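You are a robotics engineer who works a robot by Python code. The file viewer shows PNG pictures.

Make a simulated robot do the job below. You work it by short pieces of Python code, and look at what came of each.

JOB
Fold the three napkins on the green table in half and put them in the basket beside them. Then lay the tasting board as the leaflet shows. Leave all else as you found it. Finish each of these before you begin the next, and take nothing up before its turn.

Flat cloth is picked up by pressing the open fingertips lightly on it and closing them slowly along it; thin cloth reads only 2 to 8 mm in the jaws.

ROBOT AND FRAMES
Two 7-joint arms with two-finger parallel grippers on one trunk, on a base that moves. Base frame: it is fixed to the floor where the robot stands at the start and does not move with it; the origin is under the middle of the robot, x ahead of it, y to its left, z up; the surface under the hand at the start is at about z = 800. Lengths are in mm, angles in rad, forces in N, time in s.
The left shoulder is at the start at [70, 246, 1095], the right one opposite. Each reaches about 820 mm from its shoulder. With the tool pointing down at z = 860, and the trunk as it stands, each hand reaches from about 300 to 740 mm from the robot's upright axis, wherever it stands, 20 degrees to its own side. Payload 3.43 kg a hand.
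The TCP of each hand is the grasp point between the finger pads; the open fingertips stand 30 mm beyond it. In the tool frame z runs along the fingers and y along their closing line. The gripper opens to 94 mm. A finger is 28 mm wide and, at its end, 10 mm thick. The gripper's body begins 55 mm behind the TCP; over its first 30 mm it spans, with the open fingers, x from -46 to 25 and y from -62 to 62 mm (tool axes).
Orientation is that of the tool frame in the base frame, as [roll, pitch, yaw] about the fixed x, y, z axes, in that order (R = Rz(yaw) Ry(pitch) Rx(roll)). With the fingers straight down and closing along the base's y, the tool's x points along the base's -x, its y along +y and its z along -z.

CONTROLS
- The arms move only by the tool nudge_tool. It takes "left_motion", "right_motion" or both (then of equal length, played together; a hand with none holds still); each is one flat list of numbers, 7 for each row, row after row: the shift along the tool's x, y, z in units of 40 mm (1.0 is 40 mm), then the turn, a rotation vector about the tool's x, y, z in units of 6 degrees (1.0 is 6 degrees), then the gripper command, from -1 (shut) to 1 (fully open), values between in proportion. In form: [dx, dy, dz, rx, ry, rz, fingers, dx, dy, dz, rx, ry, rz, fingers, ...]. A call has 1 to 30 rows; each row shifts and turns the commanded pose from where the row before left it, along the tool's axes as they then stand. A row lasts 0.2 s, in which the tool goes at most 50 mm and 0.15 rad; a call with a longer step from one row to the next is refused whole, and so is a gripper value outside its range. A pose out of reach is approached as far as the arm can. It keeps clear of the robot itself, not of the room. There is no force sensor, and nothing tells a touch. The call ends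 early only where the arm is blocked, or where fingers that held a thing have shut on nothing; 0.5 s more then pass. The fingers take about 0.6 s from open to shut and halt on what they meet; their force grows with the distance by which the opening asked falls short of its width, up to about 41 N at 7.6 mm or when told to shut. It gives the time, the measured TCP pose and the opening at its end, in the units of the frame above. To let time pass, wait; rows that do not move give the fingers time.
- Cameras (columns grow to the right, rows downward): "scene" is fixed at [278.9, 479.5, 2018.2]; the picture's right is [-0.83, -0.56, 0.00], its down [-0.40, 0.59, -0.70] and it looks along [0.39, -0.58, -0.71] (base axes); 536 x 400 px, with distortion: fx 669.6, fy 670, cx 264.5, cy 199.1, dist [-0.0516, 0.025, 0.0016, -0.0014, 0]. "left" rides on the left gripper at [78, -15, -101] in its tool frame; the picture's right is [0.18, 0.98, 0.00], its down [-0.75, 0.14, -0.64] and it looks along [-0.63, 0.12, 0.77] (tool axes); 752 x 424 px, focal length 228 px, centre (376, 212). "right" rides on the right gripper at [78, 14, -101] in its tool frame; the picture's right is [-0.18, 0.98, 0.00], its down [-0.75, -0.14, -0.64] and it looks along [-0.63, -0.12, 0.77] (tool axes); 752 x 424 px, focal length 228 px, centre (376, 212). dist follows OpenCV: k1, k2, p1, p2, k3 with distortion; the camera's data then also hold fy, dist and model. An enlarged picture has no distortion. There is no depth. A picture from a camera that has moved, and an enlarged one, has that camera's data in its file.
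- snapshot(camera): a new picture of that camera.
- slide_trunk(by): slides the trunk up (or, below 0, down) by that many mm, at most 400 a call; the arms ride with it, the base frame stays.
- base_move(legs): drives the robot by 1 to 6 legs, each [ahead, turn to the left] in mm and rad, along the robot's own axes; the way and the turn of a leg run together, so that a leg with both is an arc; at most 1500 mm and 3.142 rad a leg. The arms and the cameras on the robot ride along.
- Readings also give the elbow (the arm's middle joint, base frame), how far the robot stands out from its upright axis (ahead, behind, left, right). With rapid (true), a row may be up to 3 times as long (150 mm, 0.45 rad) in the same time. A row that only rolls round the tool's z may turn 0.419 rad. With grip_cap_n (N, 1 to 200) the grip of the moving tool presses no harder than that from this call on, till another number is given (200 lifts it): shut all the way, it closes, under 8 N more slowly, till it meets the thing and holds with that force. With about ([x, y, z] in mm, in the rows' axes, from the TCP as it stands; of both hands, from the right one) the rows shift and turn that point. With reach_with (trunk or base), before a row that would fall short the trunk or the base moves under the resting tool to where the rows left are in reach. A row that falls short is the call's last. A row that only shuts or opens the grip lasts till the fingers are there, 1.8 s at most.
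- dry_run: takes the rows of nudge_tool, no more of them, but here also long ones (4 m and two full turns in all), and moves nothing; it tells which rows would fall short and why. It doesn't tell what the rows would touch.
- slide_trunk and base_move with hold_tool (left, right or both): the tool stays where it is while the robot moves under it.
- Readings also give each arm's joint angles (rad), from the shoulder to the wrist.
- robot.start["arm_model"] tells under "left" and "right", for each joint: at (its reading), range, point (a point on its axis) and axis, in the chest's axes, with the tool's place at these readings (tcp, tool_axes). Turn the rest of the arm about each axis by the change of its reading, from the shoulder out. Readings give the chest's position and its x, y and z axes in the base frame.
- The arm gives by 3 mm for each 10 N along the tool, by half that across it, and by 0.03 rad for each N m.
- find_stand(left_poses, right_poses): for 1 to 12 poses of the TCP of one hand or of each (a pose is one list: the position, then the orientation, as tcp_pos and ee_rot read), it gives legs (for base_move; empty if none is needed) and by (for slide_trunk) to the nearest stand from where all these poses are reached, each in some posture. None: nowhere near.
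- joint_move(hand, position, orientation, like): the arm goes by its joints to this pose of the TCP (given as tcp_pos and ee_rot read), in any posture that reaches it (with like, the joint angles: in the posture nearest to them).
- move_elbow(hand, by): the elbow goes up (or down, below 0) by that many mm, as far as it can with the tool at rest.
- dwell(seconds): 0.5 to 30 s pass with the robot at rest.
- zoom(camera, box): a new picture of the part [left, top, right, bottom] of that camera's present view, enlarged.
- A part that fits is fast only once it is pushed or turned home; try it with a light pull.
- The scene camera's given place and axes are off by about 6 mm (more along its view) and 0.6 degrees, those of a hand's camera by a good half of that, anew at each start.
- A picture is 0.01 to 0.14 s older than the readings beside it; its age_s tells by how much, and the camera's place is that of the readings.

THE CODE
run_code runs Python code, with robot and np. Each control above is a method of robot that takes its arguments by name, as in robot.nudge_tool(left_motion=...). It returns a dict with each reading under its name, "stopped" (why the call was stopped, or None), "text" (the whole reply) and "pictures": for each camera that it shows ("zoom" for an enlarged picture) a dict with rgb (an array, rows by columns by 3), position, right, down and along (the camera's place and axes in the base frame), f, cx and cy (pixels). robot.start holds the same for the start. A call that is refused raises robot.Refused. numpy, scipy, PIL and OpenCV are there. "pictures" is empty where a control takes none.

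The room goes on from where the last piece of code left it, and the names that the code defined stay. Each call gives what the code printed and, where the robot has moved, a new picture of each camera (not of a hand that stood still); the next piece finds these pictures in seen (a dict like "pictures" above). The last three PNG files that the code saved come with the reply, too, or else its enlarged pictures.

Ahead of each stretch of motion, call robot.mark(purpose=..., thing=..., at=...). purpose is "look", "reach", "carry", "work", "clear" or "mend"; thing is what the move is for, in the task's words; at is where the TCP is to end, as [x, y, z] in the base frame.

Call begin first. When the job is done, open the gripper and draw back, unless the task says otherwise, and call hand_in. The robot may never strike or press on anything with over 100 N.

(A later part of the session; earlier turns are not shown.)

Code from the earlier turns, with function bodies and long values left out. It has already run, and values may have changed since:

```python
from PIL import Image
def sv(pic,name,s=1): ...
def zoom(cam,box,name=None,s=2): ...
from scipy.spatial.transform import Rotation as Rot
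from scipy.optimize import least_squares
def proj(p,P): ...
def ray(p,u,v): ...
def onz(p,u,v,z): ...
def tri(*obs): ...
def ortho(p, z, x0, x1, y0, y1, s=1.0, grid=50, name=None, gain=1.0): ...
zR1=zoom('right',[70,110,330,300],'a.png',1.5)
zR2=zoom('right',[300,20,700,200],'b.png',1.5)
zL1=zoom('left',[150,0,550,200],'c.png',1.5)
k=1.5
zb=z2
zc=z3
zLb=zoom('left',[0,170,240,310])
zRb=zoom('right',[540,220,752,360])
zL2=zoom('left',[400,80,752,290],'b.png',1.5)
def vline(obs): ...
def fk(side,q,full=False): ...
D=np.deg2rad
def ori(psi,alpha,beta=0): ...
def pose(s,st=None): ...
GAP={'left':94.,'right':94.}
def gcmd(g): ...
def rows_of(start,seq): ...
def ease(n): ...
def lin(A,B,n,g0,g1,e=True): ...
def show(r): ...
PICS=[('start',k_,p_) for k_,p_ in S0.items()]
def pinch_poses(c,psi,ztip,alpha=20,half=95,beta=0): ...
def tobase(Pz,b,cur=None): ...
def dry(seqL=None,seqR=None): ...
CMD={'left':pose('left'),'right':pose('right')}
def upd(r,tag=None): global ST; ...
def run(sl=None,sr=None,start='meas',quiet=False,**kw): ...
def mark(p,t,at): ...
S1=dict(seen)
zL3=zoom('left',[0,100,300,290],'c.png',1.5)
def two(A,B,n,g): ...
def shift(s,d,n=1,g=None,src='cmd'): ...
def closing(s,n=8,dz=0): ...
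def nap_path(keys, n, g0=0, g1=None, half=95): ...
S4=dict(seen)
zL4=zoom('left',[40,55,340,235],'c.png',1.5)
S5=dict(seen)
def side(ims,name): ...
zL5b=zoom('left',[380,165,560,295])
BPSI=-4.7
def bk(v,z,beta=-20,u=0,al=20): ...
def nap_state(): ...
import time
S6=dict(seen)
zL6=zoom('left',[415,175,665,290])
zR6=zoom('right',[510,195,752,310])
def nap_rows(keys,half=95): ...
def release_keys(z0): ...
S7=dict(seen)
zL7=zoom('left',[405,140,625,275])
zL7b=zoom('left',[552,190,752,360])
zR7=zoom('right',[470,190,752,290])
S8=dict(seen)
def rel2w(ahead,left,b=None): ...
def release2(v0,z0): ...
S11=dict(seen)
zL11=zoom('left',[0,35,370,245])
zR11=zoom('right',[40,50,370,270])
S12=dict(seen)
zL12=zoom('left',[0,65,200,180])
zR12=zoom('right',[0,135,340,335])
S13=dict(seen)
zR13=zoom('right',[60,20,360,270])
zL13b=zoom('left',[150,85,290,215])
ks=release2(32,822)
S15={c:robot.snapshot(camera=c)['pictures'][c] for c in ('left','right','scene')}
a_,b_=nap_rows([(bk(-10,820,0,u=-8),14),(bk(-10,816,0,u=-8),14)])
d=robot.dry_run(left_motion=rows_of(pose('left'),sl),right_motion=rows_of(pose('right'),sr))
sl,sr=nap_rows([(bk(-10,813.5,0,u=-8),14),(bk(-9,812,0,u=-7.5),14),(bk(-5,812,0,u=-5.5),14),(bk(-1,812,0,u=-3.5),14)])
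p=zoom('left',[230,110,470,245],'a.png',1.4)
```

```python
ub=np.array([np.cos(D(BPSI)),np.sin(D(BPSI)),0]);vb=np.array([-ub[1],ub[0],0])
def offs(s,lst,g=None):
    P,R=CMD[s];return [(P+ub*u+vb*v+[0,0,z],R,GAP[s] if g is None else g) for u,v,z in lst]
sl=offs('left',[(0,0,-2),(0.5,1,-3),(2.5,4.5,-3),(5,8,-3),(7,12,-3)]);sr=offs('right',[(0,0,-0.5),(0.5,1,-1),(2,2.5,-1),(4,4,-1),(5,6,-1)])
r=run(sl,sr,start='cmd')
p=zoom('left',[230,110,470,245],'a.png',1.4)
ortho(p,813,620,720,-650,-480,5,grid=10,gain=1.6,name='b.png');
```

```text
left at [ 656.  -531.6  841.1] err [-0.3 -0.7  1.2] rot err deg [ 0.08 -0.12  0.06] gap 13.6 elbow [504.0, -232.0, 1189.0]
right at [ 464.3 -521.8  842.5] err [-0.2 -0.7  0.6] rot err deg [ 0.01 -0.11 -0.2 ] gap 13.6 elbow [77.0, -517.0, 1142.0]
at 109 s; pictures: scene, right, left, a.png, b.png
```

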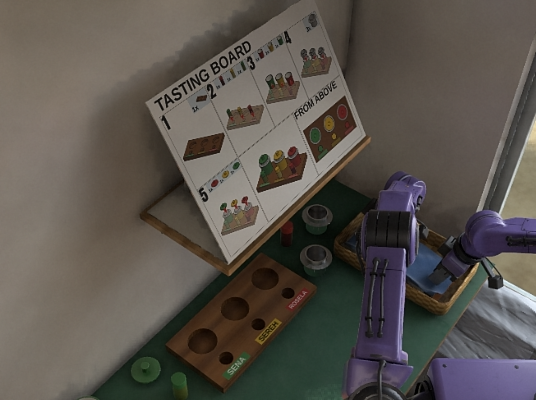

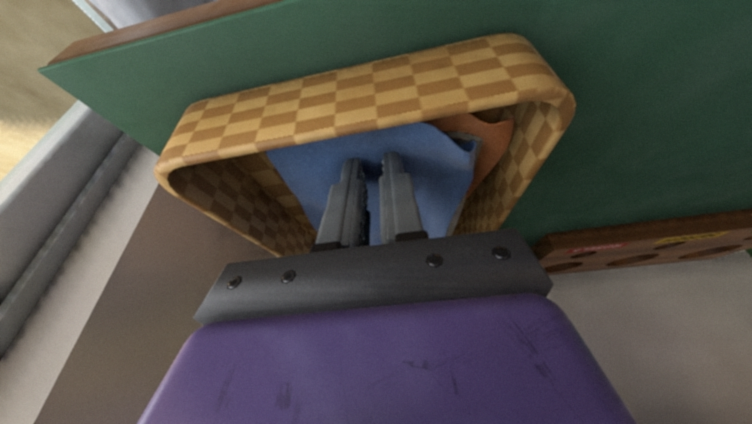

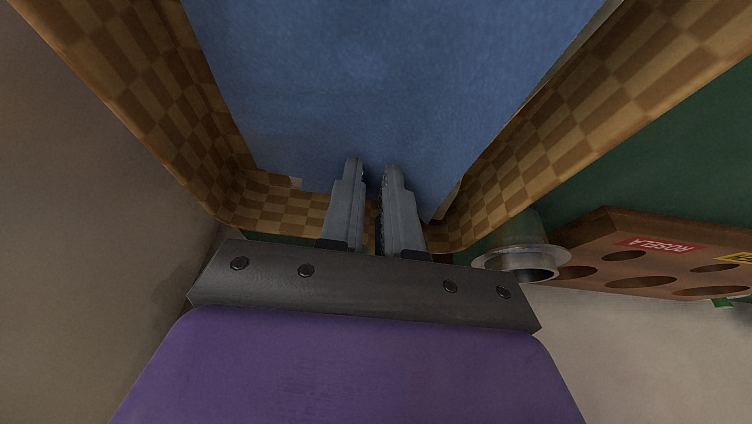

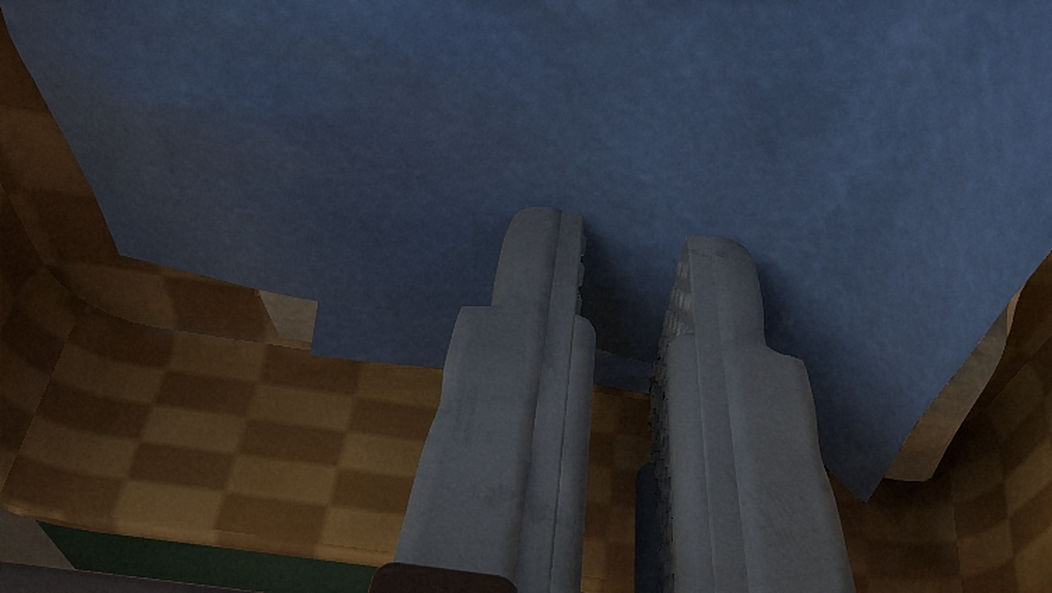

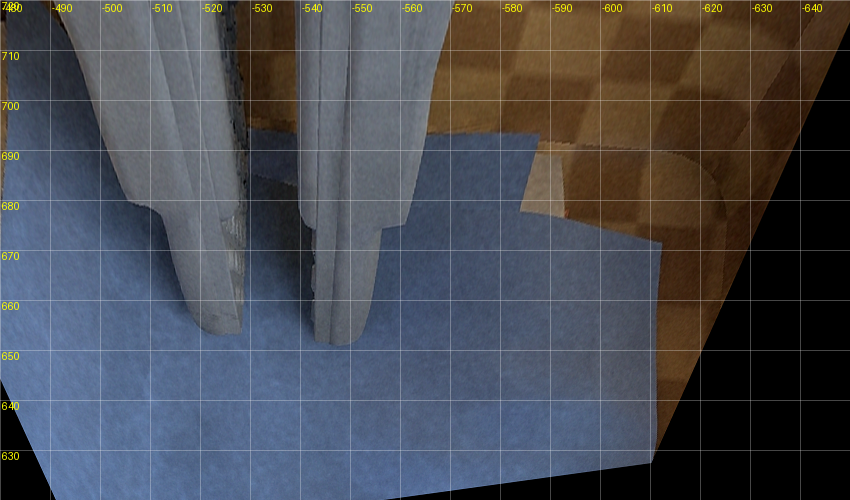

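```python
S16={c:robot.snapshot(camera=c)['pictures'][c] for c in ('left','right')}
zoom('right',[380,70,580,230],'a.png',1.4)
zoom('left',[380,0,680,240],'b.png',1.4)
print('blue tip',tri((S15['left'],355.5,137.5),(S15['right'],388,221)))
print('white tip',tri((S15['left'],372.5,139),(S15['right'],398,218)))
print('white tip S14',tri(([p for t,c,p in PICS if t=='s14' and c=='left'][0],533,175),([p for t,c,p in PICS if t=='s14' and c=='right'][0],500,219),(S15['left'],372.5,139)))
zoom('scene',[385,215,485,305],'c.png',1.6)
```

```text
blue tip (array([ 702.60440468, -505.50288886,  817.0264185 ]), [1.7, 1.7])
white tip (array([ 706.06695148, -487.54041742,  809.16197368]), [1.5, 1.5])
white tip S14 (array([ 695.62788443, -487.09759071,  828.38023654]), [3.7, 1.7, 5.3])
at 109 s; pictures: a.png, b.png, c.png
```

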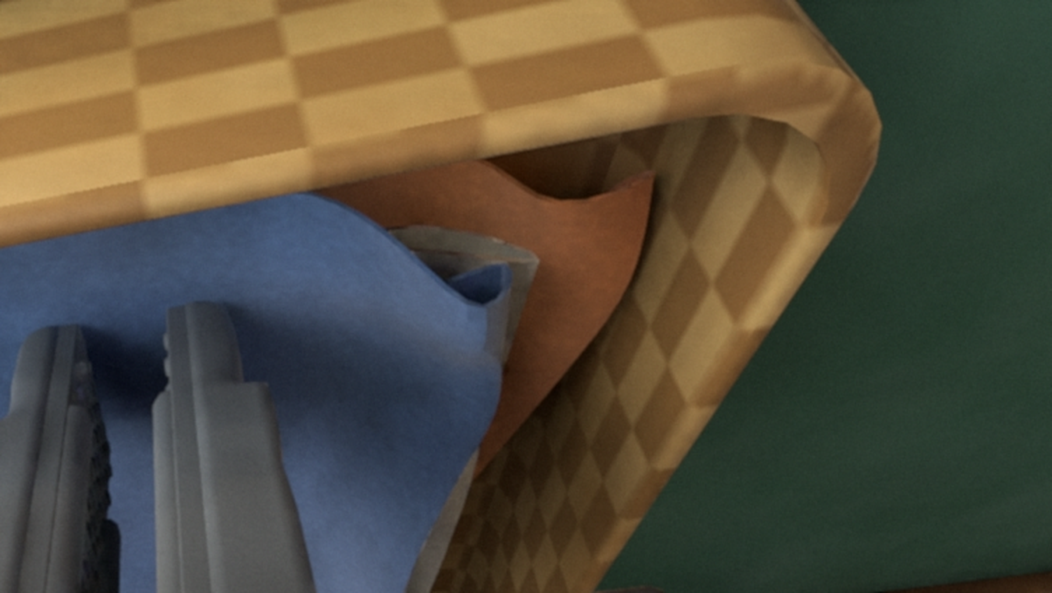

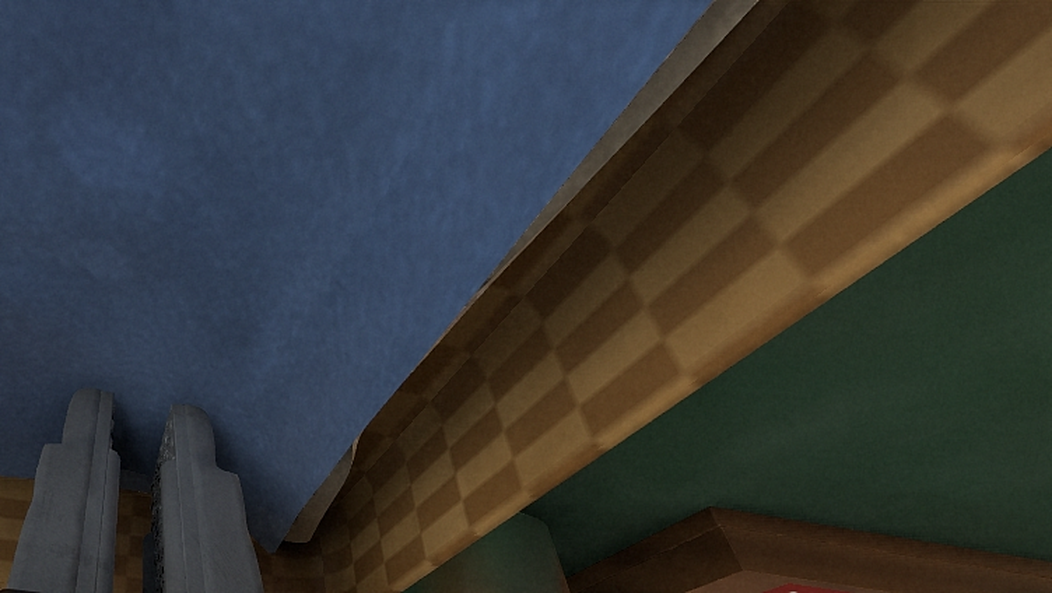

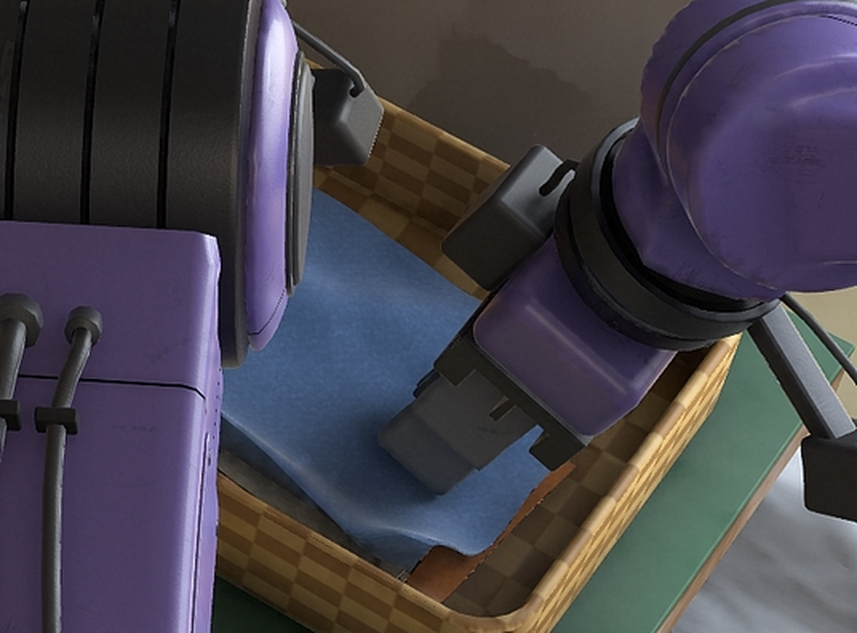

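```python
sl=offs('left',[(0,0,5),(1,4,6.5),(2,10,6.5),(3,16,6.5),(4,22,6.5),(5,28,6.5)])
r=run(sl,None,start='cmd')
p=zoom('left',[170,90,450,248],'a.png',1.4)
ortho(p,810,620,720,-650,-480,5,grid=10,gain=1.6,name='b.png');
```

```text
left at [ 663.8 -504.6  846.6] err [ 0.2 -1.2  0.2] rot err deg [ 0.08 -0.12  0.06] gap 13.6 elbow [513.0, -217.0, 1214.0]
at 111 s; pictures: scene, left, a.png, b.png
```

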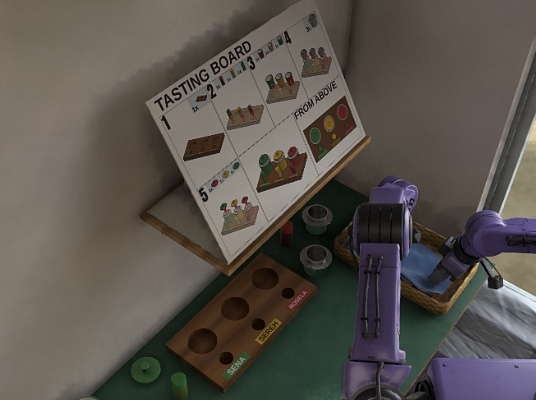

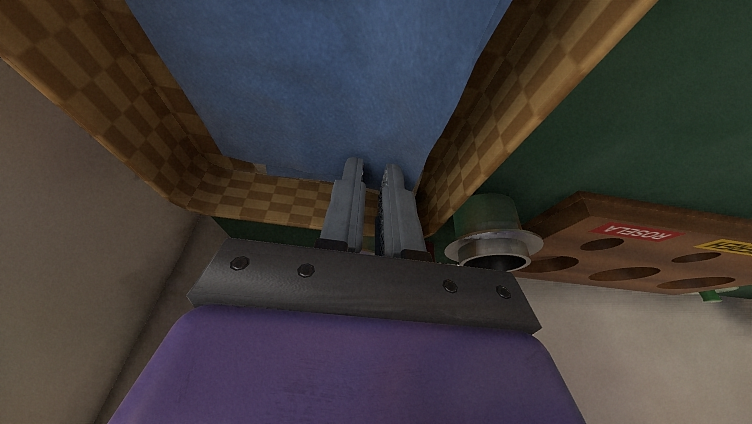

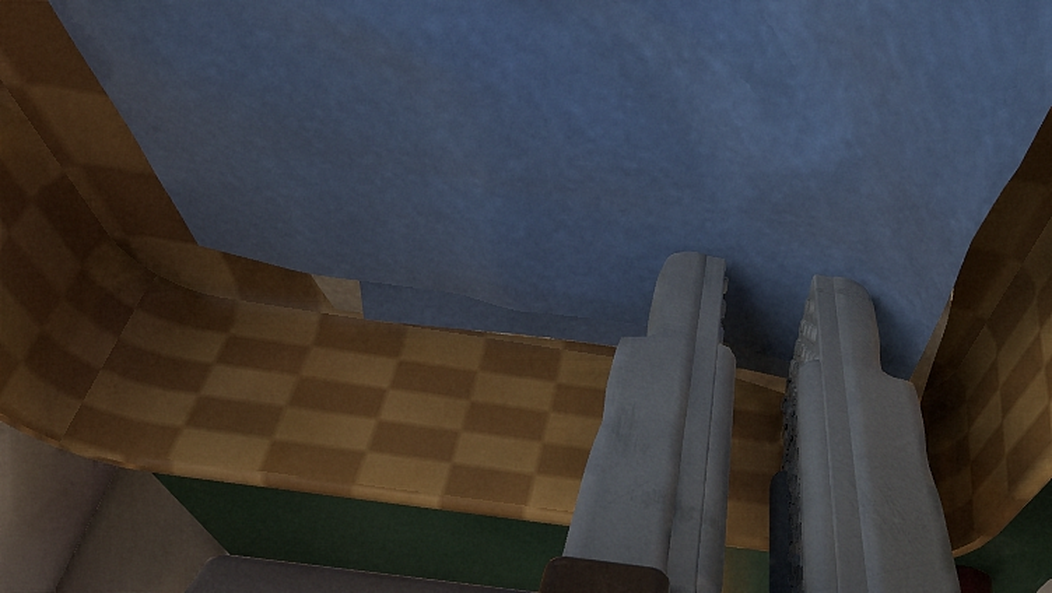

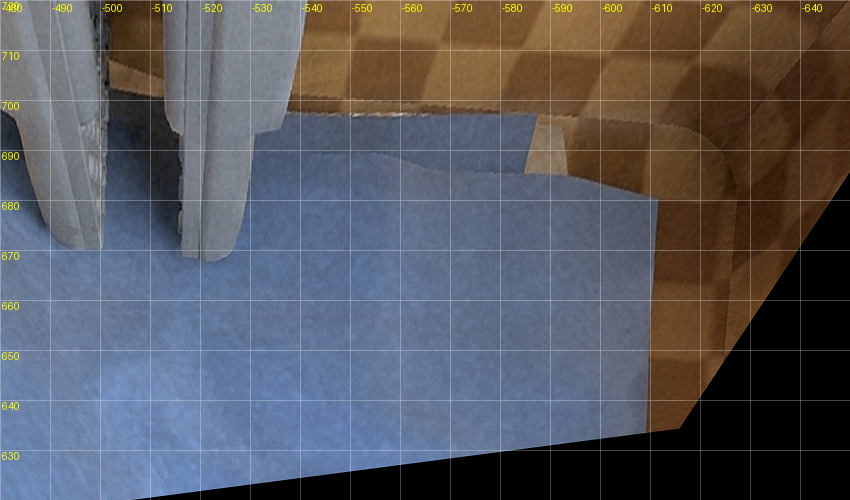

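```python
sl=offs('left',[(0,1,-1.5),(0.5,4,-2.2),(1,7.5,-2.2),(1.5,11,-2.2)])
r=run(sl,None,start='cmd')
p=zoom('left',[170,90,450,248],'a.png',1.4)
ortho(p,810,620,720,-650,-460,5,grid=10,gain=1.6,name='b.png');
```

```text
left at [ 666.4 -493.6  844.5] err [ 0.4 -1.1  0.3] rot err deg [ 0.08 -0.12  0.06] gap 13.6 elbow [514.0, -213.0, 1221.0]
at 112 s; pictures: scene, left, a.png, b.png
```

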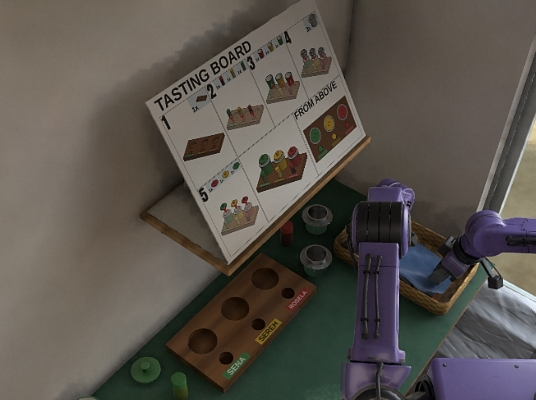

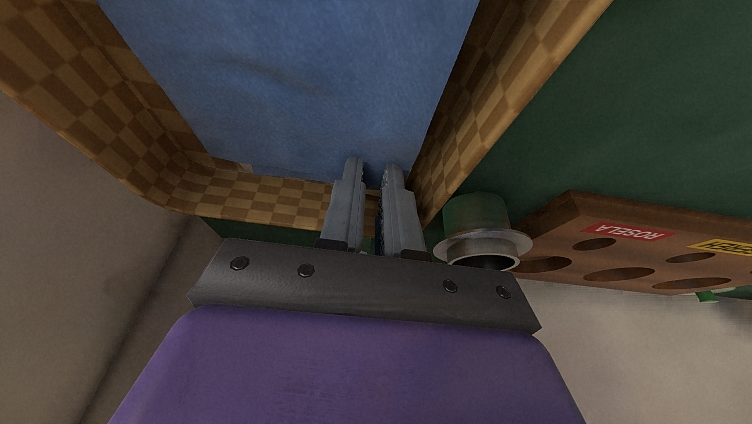

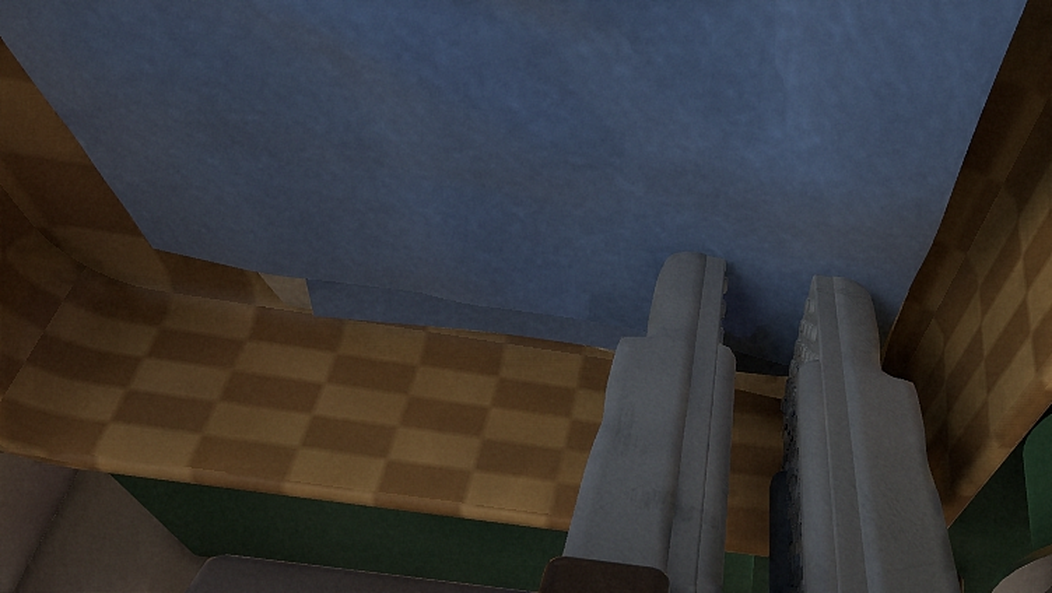

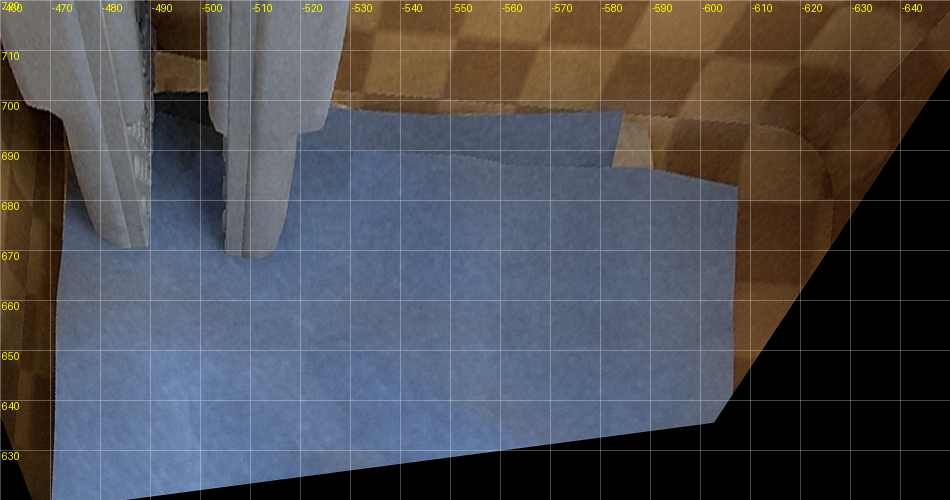

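```python
zS1=zoom('scene',[160,245,325,395]);zS2=zoom('scene',[275,190,355,280]);zS3=zoom('scene',[100,335,210,400])
ims=[ortho(p,824,660,900,-370,10,1.9,gain=1.6,grid=20) for p in (zS1,zL7,zL7b,zL5b)]
Image.fromarray(np.vstack([np.hstack([np.array(i) for i in ims[:2]]),np.hstack([np.array(i) for i in ims[2:]])])).save('a.png')
ims=[ortho(p,824,660,900,-370,10,1.9,gain=1.6,grid=20) for p in (zR7,zR11,zR13,zL6)]
Image.fromarray(np.vstack([np.hstack([np.array(i) for i in ims[:2]]),np.hstack([np.array(i) for i in ims[2:]])])).save('b.png')
sv(zS2,'c.png',1.6)
```

```text
at 112 s; pictures: a.png, b.png, c.png
```

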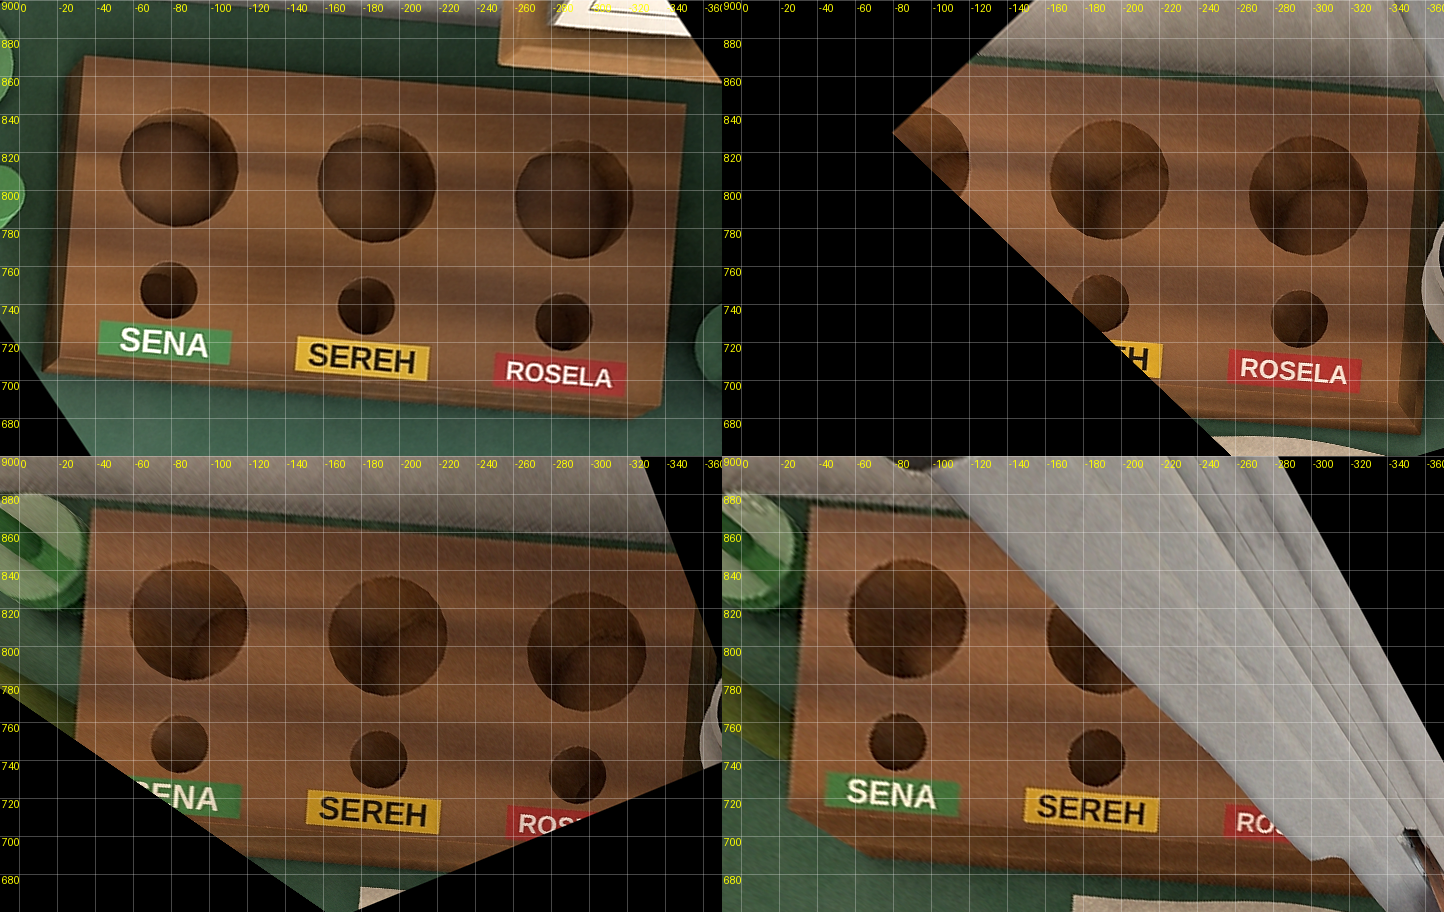

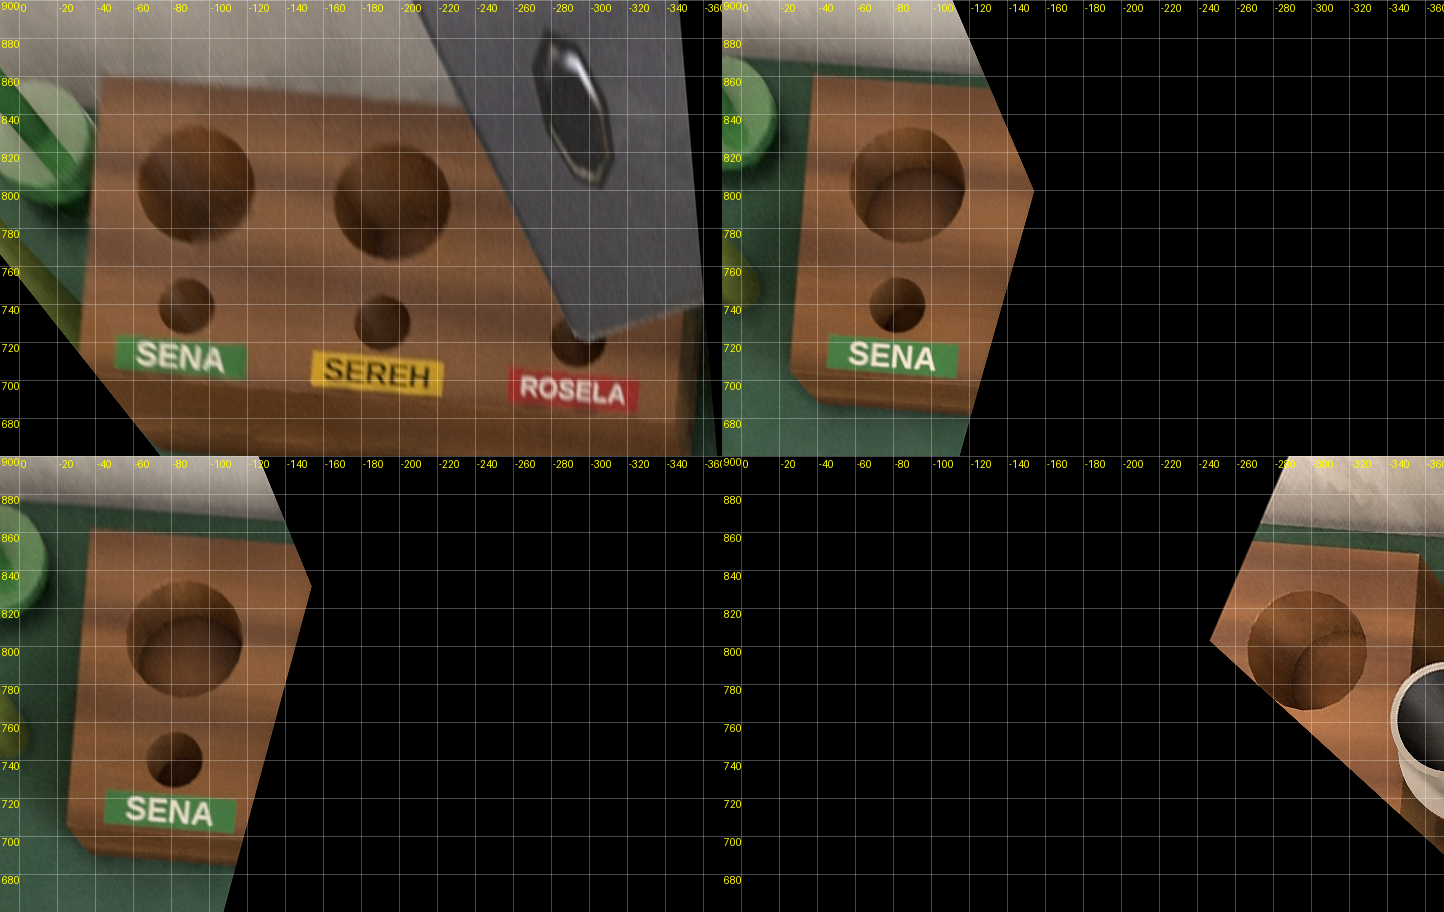

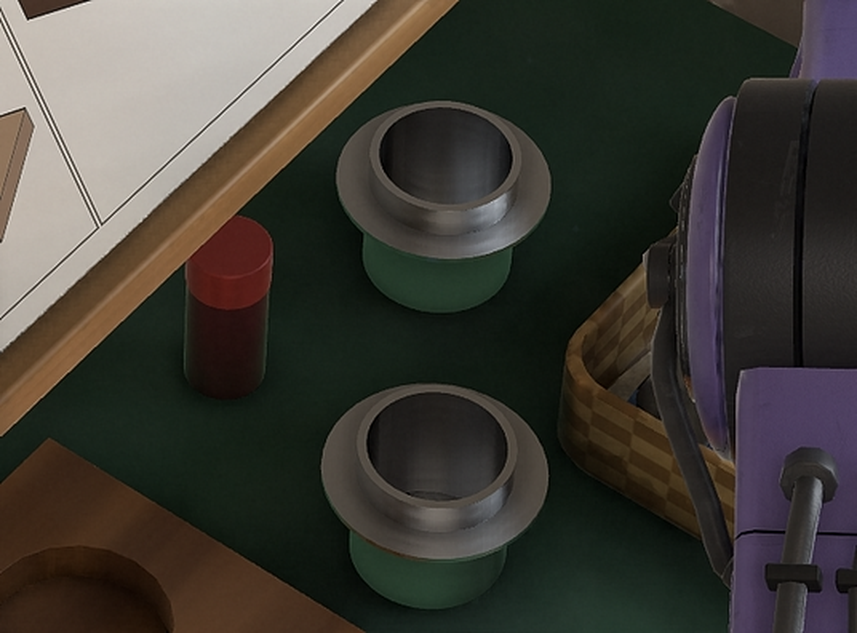

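```python
from scipy.ndimage import map_coordinates,gaussian_filter
DEL={'left':np.zeros(6),'right':np.zeros(6),'scene':np.zeros(6)}
def corr(p,d,e=None):
    Rm=np.array([p['right'],p['down'],p['along']],float).T
    U,_,Vt=np.linalg.svd(Rm);Rm=U@Vt
    if e is not None: d=d+e
    R2=Rm@Rot.from_rotvec(d[3:]/1000).as_matrix()
    q=dict(p);q['position']=np.array(p['position'])+Rm@d[:3];q['right'],q['down'],q['along']=R2.T
    return q
def cal(p,c): return corr(p,DEL[c])
BP=dict(bx=779.,by=-186.,bz=824.,th=-4.6,ub=24.7,us=-40.,sp=104.5,rb=31.,rs=15.,l0=-76.5,l1=-58.5,lw=35.,hu=80.,hv=159.)
def board_curves(B):
    c,s=np.cos(D(B['th'])),np.sin(D(B['th']));out=[]
    def W(u,v): return np.stack([B['bx']+u*c-v*s,B['by']+u*s+v*c,np.full_like(u,B['bz'])],-1)
    P=[];N=[]
    def add(u,v,nu,nv):
        P.append(W(u,v));N.append(np.stack([nu*c-nv*s,nu*s+nv*c,0*u],-1))
    for j in (-1,0,1):
        for u0,r,n in ((B['ub'],B['rb'],32),(B['us'],B['rs'],20)):
            t=np.arange(n)*2*np.pi/n;add(u0+r*np.cos(t),j*B['sp']+r*np.sin(t),np.cos(t),np.sin(t))
        t=np.linspace(-.9,.9,12);o=np.ones(12)
        add(B['l1']*o,j*B['sp']+t*B['lw'],o,0*o);add(B['l0']*o,j*B['sp']+t*B['lw'],-o,0*o)
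        t=np.linspace(.2,.8,5);o=np.ones(5)
        for sg in (-1,1): add(B['l0']+t*(B['l1']-B['l0']),(j*B['sp']+sg*B['lw'])*o,0*o,sg*o)
    t=np.linspace(-.95,.95,30);o=np.ones(30);add(B['hu']*o,t*B['hv'],-o,0*o)
    t=np.linspace(-.9,.9,14);o=np.ones(14)
    for sg in (-1,1): add(t*B['hu'],sg*B['hv']*o,0*o,-sg*o)
    return np.vstack(P),np.vstack(N)   # N points to plain board wood
def samp(img,uv):
    uv=uv.astype(np.float32);sh=uv.shape[:-1];uv=uv.reshape(-1,2)
    o=np.stack([map_coordinates(img[...,c],[uv[:,1],uv[:,0]],order=1,mode='nearest') for c in range(3)],-1)
    return o.reshape(*sh,3)
def inside(p,uv,m=4):
    h,w=p['rgb'].shape[:2];return (uv[...,0]>m)&(uv[...,0]<w-m)&(uv[...,1]>m)&(uv[...,1]<h-m)
def n2d(p,P,T):
    uv=proj(p,P);t=proj(p,P+T*0.5)-uv;t/=np.linalg.norm(t,axis=-1,keepdims=True)+1e-9
    return uv,np.stack([-t[:,1],t[:,0]],-1),t
def edges(img,uv,n,t,rng):
    s=np.arange(-rng,rng+.01,.25)
    pr=sum(samp(img,uv[:,None]+s[None,:,None]*n[:,None]+k_*t[:,None]) for k_ in (-1,0,1))/3
    g=np.linalg.norm(pr[:,4:]-pr[:,:-4],axis=-1);s=s[2:-2]
    i=g.argmax(1);ok=(i>0)&(i<len(s)-1);m=g.max(1)
    w=np.clip(g-0.6*m[:,None],0,None)*(np.abs(s[None]-s[i][:,None])<2.5)
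    off=(w*s).sum(1)/(w.sum(1)+1e-9)
    return uv+off[:,None]*n,m,ok
VIEWS=[('zS1','scene',zS1),('zb','scene',zb),('zLb','left',zLb),('zL5b','left',zL5b),('zL6','left',zL6),('zL7','left',zL7),('zL7b','left',zL7b),
 ('zR6','right',zR6),('zR7','right',zR7),('zR11','right',zR11),('zR13','right',zR13)]+[(t,c,p) for t,c,p in PICS if isinstance(t,str) and c!='scene']+[('s16',c,S16[c]) for c in S16]
IMG={id(p):np.stack([gaussian_filter(p['rgb'][...,i].astype(float),0.7) for i in range(3)],-1) for _,_,p in VIEWS}
def wood(col): return (col[...,0]>1.25*col[...,1])&(col[...,1]>1.15*col[...,2])&(col[...,0]<2.1*col[...,1])
def board_obs(p0,c,search):
    p=cal(p0,c);img=IMG[id(p0)];P,N=board_curves(BP);T=np.cross(N,[0,0,1.])
    front=((P-p['position'])@p['along'])>40
    best=(0,0,0)
    def score(dx,dy):
        Q=P+[dx,dy,0];a_=proj(p,Q+N*1.2);b_=proj(p,Q-N*1.2);ok=inside(p,a_)&inside(p,b_)&front
        if ok.sum()<20: return 0
        ca=samp(img,a_[ok]);cb=samp(img,b_[ok]);return (np.minimum(np.linalg.norm(ca-cb,axis=1),35)*wood(ca)).sum()
    for dx in np.arange(-search,search+.1,1.5):
        for dy in np.arange(-search,search+.1,1.5):
            sc=score(dx,dy)
            if sc>best[0]: best=(sc,dx,dy)
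    if best[0]<500: return None
    Q=P+[best[1],best[2],0];uv,n,t=n2d(p,Q,T)
    scale=np.abs(((proj(p,Q+N)-uv)*n).sum(1))
    ok=inside(p,uv,6)&front&wood(samp(img,proj(p,Q+N*2.5)))&(scale>0.25)
    if ok.sum()<30: return None
    e,m,o2=edges(img,uv,n,t,max(2.5,2.2*np.median(scale[ok])))
    ok&=o2&(m>5)
    if ok.sum()<30: return None
    return dict(idx=np.where(ok)[0],e=e[ok],n=n[ok],p=p0,c=c,best=best)
OBS=[]
for t,c,p in VIEWS:
    o=board_obs(p,c,12)
    if o: o['t']=t;OBS.append(o);print(t,c,len(o['idx']),np.round(o['best'],1))
```

```text
zS1 scene 316 [9640.    0.    0.]
zb scene 288 [9159.    0.    0.]
zLb left 105 [ 3.3786e+03 -1.5000e+00 -6.0000e+00]
zL5b left 170 [ 5.4798e+03  1.5000e+00 -4.5000e+00]
zL6 left 45 [1443.1    3.    -6. ]
zL7 left 184 [ 5.8801e+03  1.5000e+00 -6.0000e+00]
zL7b left 266 [ 7.7438e+03  1.5000e+00 -6.0000e+00]
zR6 right 132 [3274.2   -6.    -9. ]
zR7 right 187 [5045.8   -9.    -9. ]
zR11 right 76 [2577.7   -7.5   -4.5]
zR13 right 99 [2849.7   -7.5   -3. ]
start left 97 [2438.5   -3.    -4.5]
s1 right 72 [1970.6  -10.5   -4.5]
s2 right 44 [972.6 -12.   -6. ]
s4 right 142 [3127.4   -9.    -4.5]
s5 left 94 [ 2.7073e+03  1.5000e+00 -6.0000e+00]
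s6 right 103 [1501.4   -7.5  -10.5]
s6 left 137 [ 2.7783e+03  1.5000e+00 -7.5000e+00]
s7 right 163 [2442.2  -12.   -10.5]
s7 left 266 [6866.     0.    -7.5]
s8 left 91 [2510.2   -3.    -7.5]
s9 right 110 [1681.4   -7.5  -10.5]
s9 left 133 [ 2.7382e+03  1.5000e+00 -6.0000e+00]
s10 left 83 [2525.2    0.    -6. ]
s11 right 91 [1921.4   -9.    -3. ]
s13 right 88 [2044.4   -7.5   -3. ]
s14 right 109 [1749.8   -6.    -9. ]
s14 left 131 [ 2.8283e+03  1.5000e+00 -7.5000e+00]
s15 left 278 [7152.5    0.    -7.5]
s15 right 159 [2376.7  -12.   -10.5]
s16 left 107 [ 3.7025e+03 -1.5000e+00 -1.0500e+01]
s16 right 35 [1406.8  -12.   -12. ]
at 112 s; pictures: none, as the robot has not moved
```

```python
def gp(t,c): return [p for tt,cc,p in PICS if tt==t and cc==c][0]
Lc,Rc_,Sc='left','right','scene'
PTS={
'whiteNL':[(Rc_,zR2,666/k,352/k),(Lc,zL1,173/k,101/k),(Lc,S5['left'],621,144),(Rc_,S5['right'],587,155),(Rc_,S8['right'],624,70)],
'whiteNR':[(Rc_,zR2,47/k,404/k),(Rc_,S5['right'],470,120),(Rc_,S8['right'],158,161)],
'whiteFR':[(Lc,zLb,221/k,90/k),(Lc,S7['left'],474,121),(Rc_,S7['right'],453,198),(Lc,S6['left'],657,176),(Sc,zc,372/2,384/2),(Lc,S8['left'],191,165)],
'whiteFL':[(Lc,S5['left'],458,209),(Rc_,S1['right'],135,75),(Rc_,S4['right'],174,52),(Rc_,S5['right'],485,221),(Sc,zb,750/2,624/2),(Lc,S8['left'],513,214)],
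'orNR':[(Rc_,zR2,751/k,334/k),(Lc,zL1,268/k,117/k),(Rc_,S1['right'],578,43)],
'orNL':[(Lc,zL1,926/k,328/k),(Lc,S1['left'],508,180),(Lc,zL2,298/k,111/k)],
'orFL':[(Rc_,zRb,668/k,157/k),(Lc,zL3,735/k,98/k),(Lc,zL2,65/k,528/k)],
'orFR':[(Rc_,S1['right'],187,122),(Sc,zb,721/2,662/2)],
'blFR':[(Rc_,zRb,755/k,140/k),(Lc,zL3,803/k,184/k),(Lc,zL2,114/k,530/k),(Lc,zL4,785/k,153/k),(Lc,zL11,515,116),(Rc_,S12['right'],167,164)],
'blNR':[(Lc,zL2,377/k,120/k),(Lc,S11['left'],473,141),(Lc,S4['left'],443,124),(Rc_,S12['right'],616,87)],
'blFL':[(Lc,zL4,932/k,524/k),(Lc,S5['left'],562,269),(Lc,S12['left'],193,170),(Lc,zL11,581,353)],
'tabFL':[(Lc,zL2,933/k,251/k),(Lc,S5['left'],687,250),(Lc,gp('s10','left'),698,259),(Lc,S12['left'],516,229)],
'tabFR':[(Rc_,zR1,182/k,149/k),(Rc_,S5['right'],234,40),(Rc_,S7['right'],131,18),(Rc_,gp('s10','right'),149,98),(Rc_,S15['right'],151,33),(Sc,S5['scene'],494.5,263.5)],
'tabBR':[(Sc,zc,365/2,32/2),(Lc,S5['left'],149,142),(Lc,S7['left'],254,178),(Lc,gp('s10','left'),101,166),(Rc_,S5['right'],269,239)],
'matL':[(Lc,zL1,820/k,145/k),(Rc_,zR2,669/k,77/k)],
'matR':[(Lc,zL1,544/k,46/k),(Rc_,zR2,369/k,110/k)],
}
PN=list(PTS);X0={n:tri(*[(p,u,v) for c,p,u,v in PTS[n]])[0] for n in PN}
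BK=list(BP);CN=['left','right','scene']
def pkey(p): return tuple(np.round(p['position'],1))+tuple(np.round(p['along'],3))
def solve(extra=None,verbose=True):
    keys=sorted({pkey(o['p']) for o in OBS if o['c']!='scene'}|{pkey(p) for n in PN for c,p,u,v in PTS[n] if c!='scene'})
    ki={q:i for i,q in enumerate(keys)}
    x0=np.r_[np.concatenate([DEL[c] for c in CN]),[BP[b] for b in BK],np.concatenate([X0[n] for n in PN]),np.zeros(6*len(keys))]
    nb=18+len(BK);npnt=nb+3*len(PN)
    def f(x,det=False):
        dl={c:x[6*i:6*i+6] for i,c in enumerate(CN)};B=dict(zip(BK,x[18:nb]));P,N=board_curves(B);E=x[npnt:].reshape(-1,6);res=[];dd={}
        def cam(p,c): return corr(p,dl[c],None if c=='scene' else E[ki[pkey(p)]])
        for o in OBS:
            r=((proj(cam(o['p'],o['c']),P[o['idx']])-o['e'])*o['n']).sum(1);sg=0.35*max(1,o['p']['f']/(450 if o['c']!='scene' else 1300))
            r=r/sg;dd[o['t']+o['c']]=np.median(np.abs(r));res.append(np.sign(r)*np.sqrt(np.log1p(r*r))*min(1,(25/len(r))**.5))
        for i,n in enumerate(PN):
            rr=[]
            for c,p,u,v in PTS[n]:
                r=(proj(cam(p,c),x[nb+3*i:nb+3*i+3])-[u,v]);rr.append(r.round(1).tolist());r=r/1.0;res.append(np.sign(r)*np.sqrt(np.log1p(r*r)))
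            dd[n]=rr
        for c in CN: res.append(dl[c]/(np.array([3,3,3,6,6,6]) if c!='scene' else np.array([6,6,10,10,10,10])))
        res.append((E/np.array([.5,.5,.5,1.5,1.5,1.5])).ravel())
        for n in ('tabFL','tabFR','tabBR'): res.append([(x[nb+3*PN.index(n)+2]-800.5)/1.0])
        return dd if det else np.concatenate(res)
    s=least_squares(f,x0,method='trf',max_nfev=40,x_scale=1.0);x=s.x
    for i,c in enumerate(CN): DEL[c]=x[6*i:6*i+6]
    BP.update(zip(BK,x[18:nb]))
    for i,n in enumerate(PN): X0[n]=x[nb+3*i:nb+3*i+3]
    cov=np.linalg.inv(s.jac.T@s.jac);sd=np.sqrt(np.diag(cov))
    if verbose:
        for i,c in enumerate(CN): print(c,DEL[c].round(1),'sd',sd[6*i:6*i+6].round(1))
        print({b:round(float(v),1) for b,v in BP.items()},sd[18:21].round(1))
    return f(x,True),x[npnt:].reshape(-1,6)
t0=time.time();dd,E=solve();print(time.time()-t0)
OBS=[]
for t,c,p in VIEWS:
    o=board_obs(p,c,1.5)
    if o: o['t']=t;OBS.append(o)
dd,E=solve()
for n in PN: print(n,X0[n].round(1),dd[n])
print({a:round(float(b),1) for a,b in dd.items() if a not in PN});print(E.std(0))
```

```text
left [ 3.7 -1.4 -3.3 -0.9  1.1 -0.4] sd [0.4 0.7 0.6 0.8 0.9 0.7]
right [-0.3  2.2 -2.9 -2.9  2.3 -3.8] sd [0.4 0.7 0.5 0.8 1.  0.7]
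scene [ 0.6 -2.  -9.3  0.1  1.4 -4.9] sd [3.5 3.6 2.  2.3 2.3 1.6]
{'bx': 829.5, 'by': -192.8, 'bz': 823.6, 'th': -4.4, 'ub': -28.6, 'us': -93.8, 'sp': 105.1, 'rb': 31.1, 'rs': 14.9, 'l0': -130.6, 'l1': -112.5, 'lw': 35.1, 'hu': 26.6, 'hv': 160.4} [27.6  2.2  0.8]
43.79571318626404
left [ 3.9 -1.3 -3.1 -1.   1.1 -0.7] sd [0.4 0.7 0.6 0.7 0.9 0.7]
right [-0.3  2.2 -3.  -3.2  2.4 -3.8] sd [0.4 0.7 0.5 0.8 1.  0.7]
scene [ 2.1 -2.6 -8.7 -0.4  0.1 -4.8] sd [3.5 2.5 1.9 1.6 2.3 1.3]
{'bx': 1068.6, 'by': -210.9, 'bz': 823.5, 'th': -4.4, 'ub': -268.2, 'us': -333.3, 'sp': 105.1, 'rb': 31.1, 'rs': 14.9, 'l0': -370.1, 'l1': -352.0, 'lw': 35.0, 'hu': -212.9, 'hv': 160.2} [250.   19.3   0.8]
whiteNL [ 434.8 -115.9  802.1] [[0.3, 0.3], [0.0, -0.1], [-0.0, -1.6], [0.6, -0.7], [-0.2, 0.1]]
whiteNR [ 410.4 -364.5  803.2] [[-0.2, -0.4], [0.1, -0.2], [0.3, 0.4]]
whiteFR [ 663.2 -391.3  801.5] [[0.3, -0.3], [-1.0, -0.3], [-1.8, -0.2], [0.8, 1.4], [-0.3, -0.7], [-0.3, 0.3]]
whiteFL [ 685.4 -143.2  801.3] [[0.7, -0.3], [-0.2, 0.1], [0.4, 0.2], [-1.4, 0.1], [0.0, -1.0], [0.0, -0.3]]
orNR [433.3 -85.4 802.7] [[0.7, 0.5], [-0.0, -0.4], [-2.3, -0.6]]
orNL [455.8 161.3 805.4] [[-0.6, 0.2], [-0.4, 1.4], [0.2, -0.6]]
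orFL [706.3 136.8 803.6] [[-0.3, -0.3], [-0.1, 0.7], [-0.8, -0.2]]
orFR [ 683.4 -111.5  805.4] [[0.0, -0.0], [-0.0, -0.0]]
blFR [704.3 167.2 801.3] [[0.2, -0.5], [-0.2, -0.1], [-0.6, -0.9], [-0.3, 0.4], [0.2, 0.1], [-0.2, 0.2]]
blNR [454.2 193.3 802.9] [[-0.2, -0.2], [-1.0, 0.2], [-0.1, 1.2], [0.1, -0.1]]
blFL [725.8 412.5 805.6] [[0.4, -0.7], [-1.0, 0.3], [-0.1, 0.3], [-0.0, 0.1]]
tabFL [461.3 462.3 800.1] [[0.4, 0.3], [-0.7, 0.4], [-0.7, -0.3], [0.6, -0.2]]
tabFR [ 374.7 -650.9  799.8] [[0.1, 0.0], [0.5, 0.0], [-0.9, 2.5], [-0.1, 0.8], [-0.3, -0.1], [0.8, 0.7]]
tabBR [ 860.8 -687.   800.5] [[-12.8, -5.8], [0.1, 0.2], [0.0, -0.2], [-0.2, -0.6], [1.6, 0.4]]
matL [438.9 298.1 -12.1] [[0.0, -0.0], [-0.0, 0.0]]
matR [404.4 -85.6  -8.3] [[0.3, -0.6], [-0.0, 0.8]]
{'zS1scene': 0.2, 'zbscene': 0.2, 'zLbleft': 0.3, 'zL5bleft': 0.2, 'zL6left': 0.3, 'zL7left': 0.5, 'zL7bleft': 0.4, 'zR6right': 0.3, 'zR7right': 0.4, 'zR11right': 0.4, 'zR13right': 0.4, 'startleft': 0.6, 's1right': 0.6, 's2right': 0.6, 's4right': 0.7, 's5left': 0.9, 's6right': 0.8, 's6left': 0.2, 's7right': 1.5, 's7left': 0.9, 's8left': 0.5, 's9right': 0.7, 's9left': 0.3, 's10left': 0.7, 's11right': 0.5, 's13right': 0.4, 's14right': 0.8, 's14left': 0.2, 's15left': 0.3, 's15right': 1.3, 's16left': 0.4, 's16right': 0.6}
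[0.11409629 0.15670922 0.09687239 0.33747978 0.38089477 0.3208627 ]
at 112 s; pictures: none, as the robot has not moved
```

```python
def bpt(u,v):
    c,s=np.cos(D(BP['th'])),np.sin(D(BP['th']));return np.array([BP['bx']+u*c-v*s,BP['by']+u*s+v*c,BP['bz']])
HB={n:bpt(BP['ub'],j*BP['sp']) for n,j in (('green',1),('yellow',0),('red',-1))}
HS={n:bpt(BP['us'],j*BP['sp']) for n,j in (('green',1),('yellow',0),('red',-1))}
print({n:v.round(1) for n,v in HB.items()},{n:v.round(1) for n,v in HS.items()})
def T(*obs): 
    X,r=tri(*[(cal(p,c),u,v) for c,p,u,v in obs]);return X.round(1),r
L_,R_,S_='left','right','scene'
I={}
I['gcup']=T((L_,zL4,254/k,287/k),(R_,zRb,708/k,512/k),(L_,zL11,100,176),(L_,S13['left'],59,81))
I['rcup']=T((L_,zL4,499/k,472/k),(R_,zRb,1000/k,492/k),(L_,zL11,286,314),(L_,zL3,400/k,515/k),(R_,S12['right'],135,322))
I['ycup']=T((L_,zL4,615/k,567/k),(L_,zL11,365,378),(L_,zL3,565/k,580/k),(L_,S13['left'],182,198))
I['st3']=T((L_,zL4,545/k,212/k),(R_,zRb,775/k,344/k),(L_,zL11,340,143),(L_,zL3,440/k,290/k))
I['yvial']=T((L_,zL4,760/k,511/k),(L_,zL11,473,346),(L_,S13['left'],236,178),(L_,S5['left'],539,283))
I['yknob']=T((L_,zL4,688/k,355/k),(R_,zRb,935/k,284/k),(L_,zL11,431,242),(L_,zL3,662/k,382/k),(R_,S12['right'],183,261))
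I['rknob']=T((L_,zL4,812/k,519/k),(L_,S12['left'],28,152))
I['gknob']=T((R_,zR11,324,287),(S_,zb,291/2,659/2),(L_,S15['left'],661,297))
I['gvial']=T((S_,zb,418/2,709/2),(R_,zRb,388/k,424/k),(R_,zR11,414,305))
I['rvial']=T((S_,zS2,229/1.6,249/1.6),(L_,zLb,230/k,525/k),(L_,S5['left'],302,215))
I['st1']=T((S_,zS2,437/1.6,444/1.6),(L_,zLb,138/k,335/k),(L_,S6['left'],591,247))
I['st2']=T((S_,zS2,446/1.6,154/1.6),(L_,S5['left'],259,185),(L_,S6['left'],455,233))
for n,v in I.items(): print(n,v)
sv(zL13b,'a.png',1.4);sv(zR12,'b.png',1.4);sv(zL12,'c.png',1.4)
```

```text
{'green': array([809.3, -85.6, 823.5]), 'yellow': array([ 801.2, -190.4,  823.5]), 'red': array([ 793.1, -295.1,  823.5])} {'green': array([744.3, -80.6, 823.5]), 'yellow': array([ 736.2, -185.4,  823.5]), 'red': array([ 728.2, -290.1,  823.5])}
gcup (array([860.6, 172. , 874.8]), [0.8, 1.0, 1.4, 1.5])
rcup (array([868. , 283.7, 870.5]), [0.5, 2.3, 1.3, 1.1, 0.8])
ycup (array([882.2, 382.3, 867. ]), [2.1, 0.3, 0.6, 2.0])
st3 (array([756.5, 153.4, 855.1]), [0.7, 1.7, 0.6, 1.4])
yvial (array([764. , 312.5, 863.7]), [1.4, 1.0, 0.8, 2.0])
yknob (array([775.4, 245.4, 828.2]), [0.7, 0.3, 0.8, 1.1, 1.3])
rknob (array([781.6, 381. , 826.8]), [0.1, 0.1])
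gknob (array([869.1,  27.3, 826.8]), [0.9, 0.2, 0.8])
gvial (array([777.8,  26.3, 863.4]), [0.4, 0.4, 0.3])
rvial (array([ 820.9, -428.9,  862.5]), [0.4, 0.8, 0.8])
st1 (array([ 722.9, -401.9,  853. ]), [0.7, 1.1, 1.6])
st2 (array([ 787.4, -514.3,  852.6]), [0.9, 1.8, 1.0])
at 112 s; pictures: a.png, b.png, c.png
```

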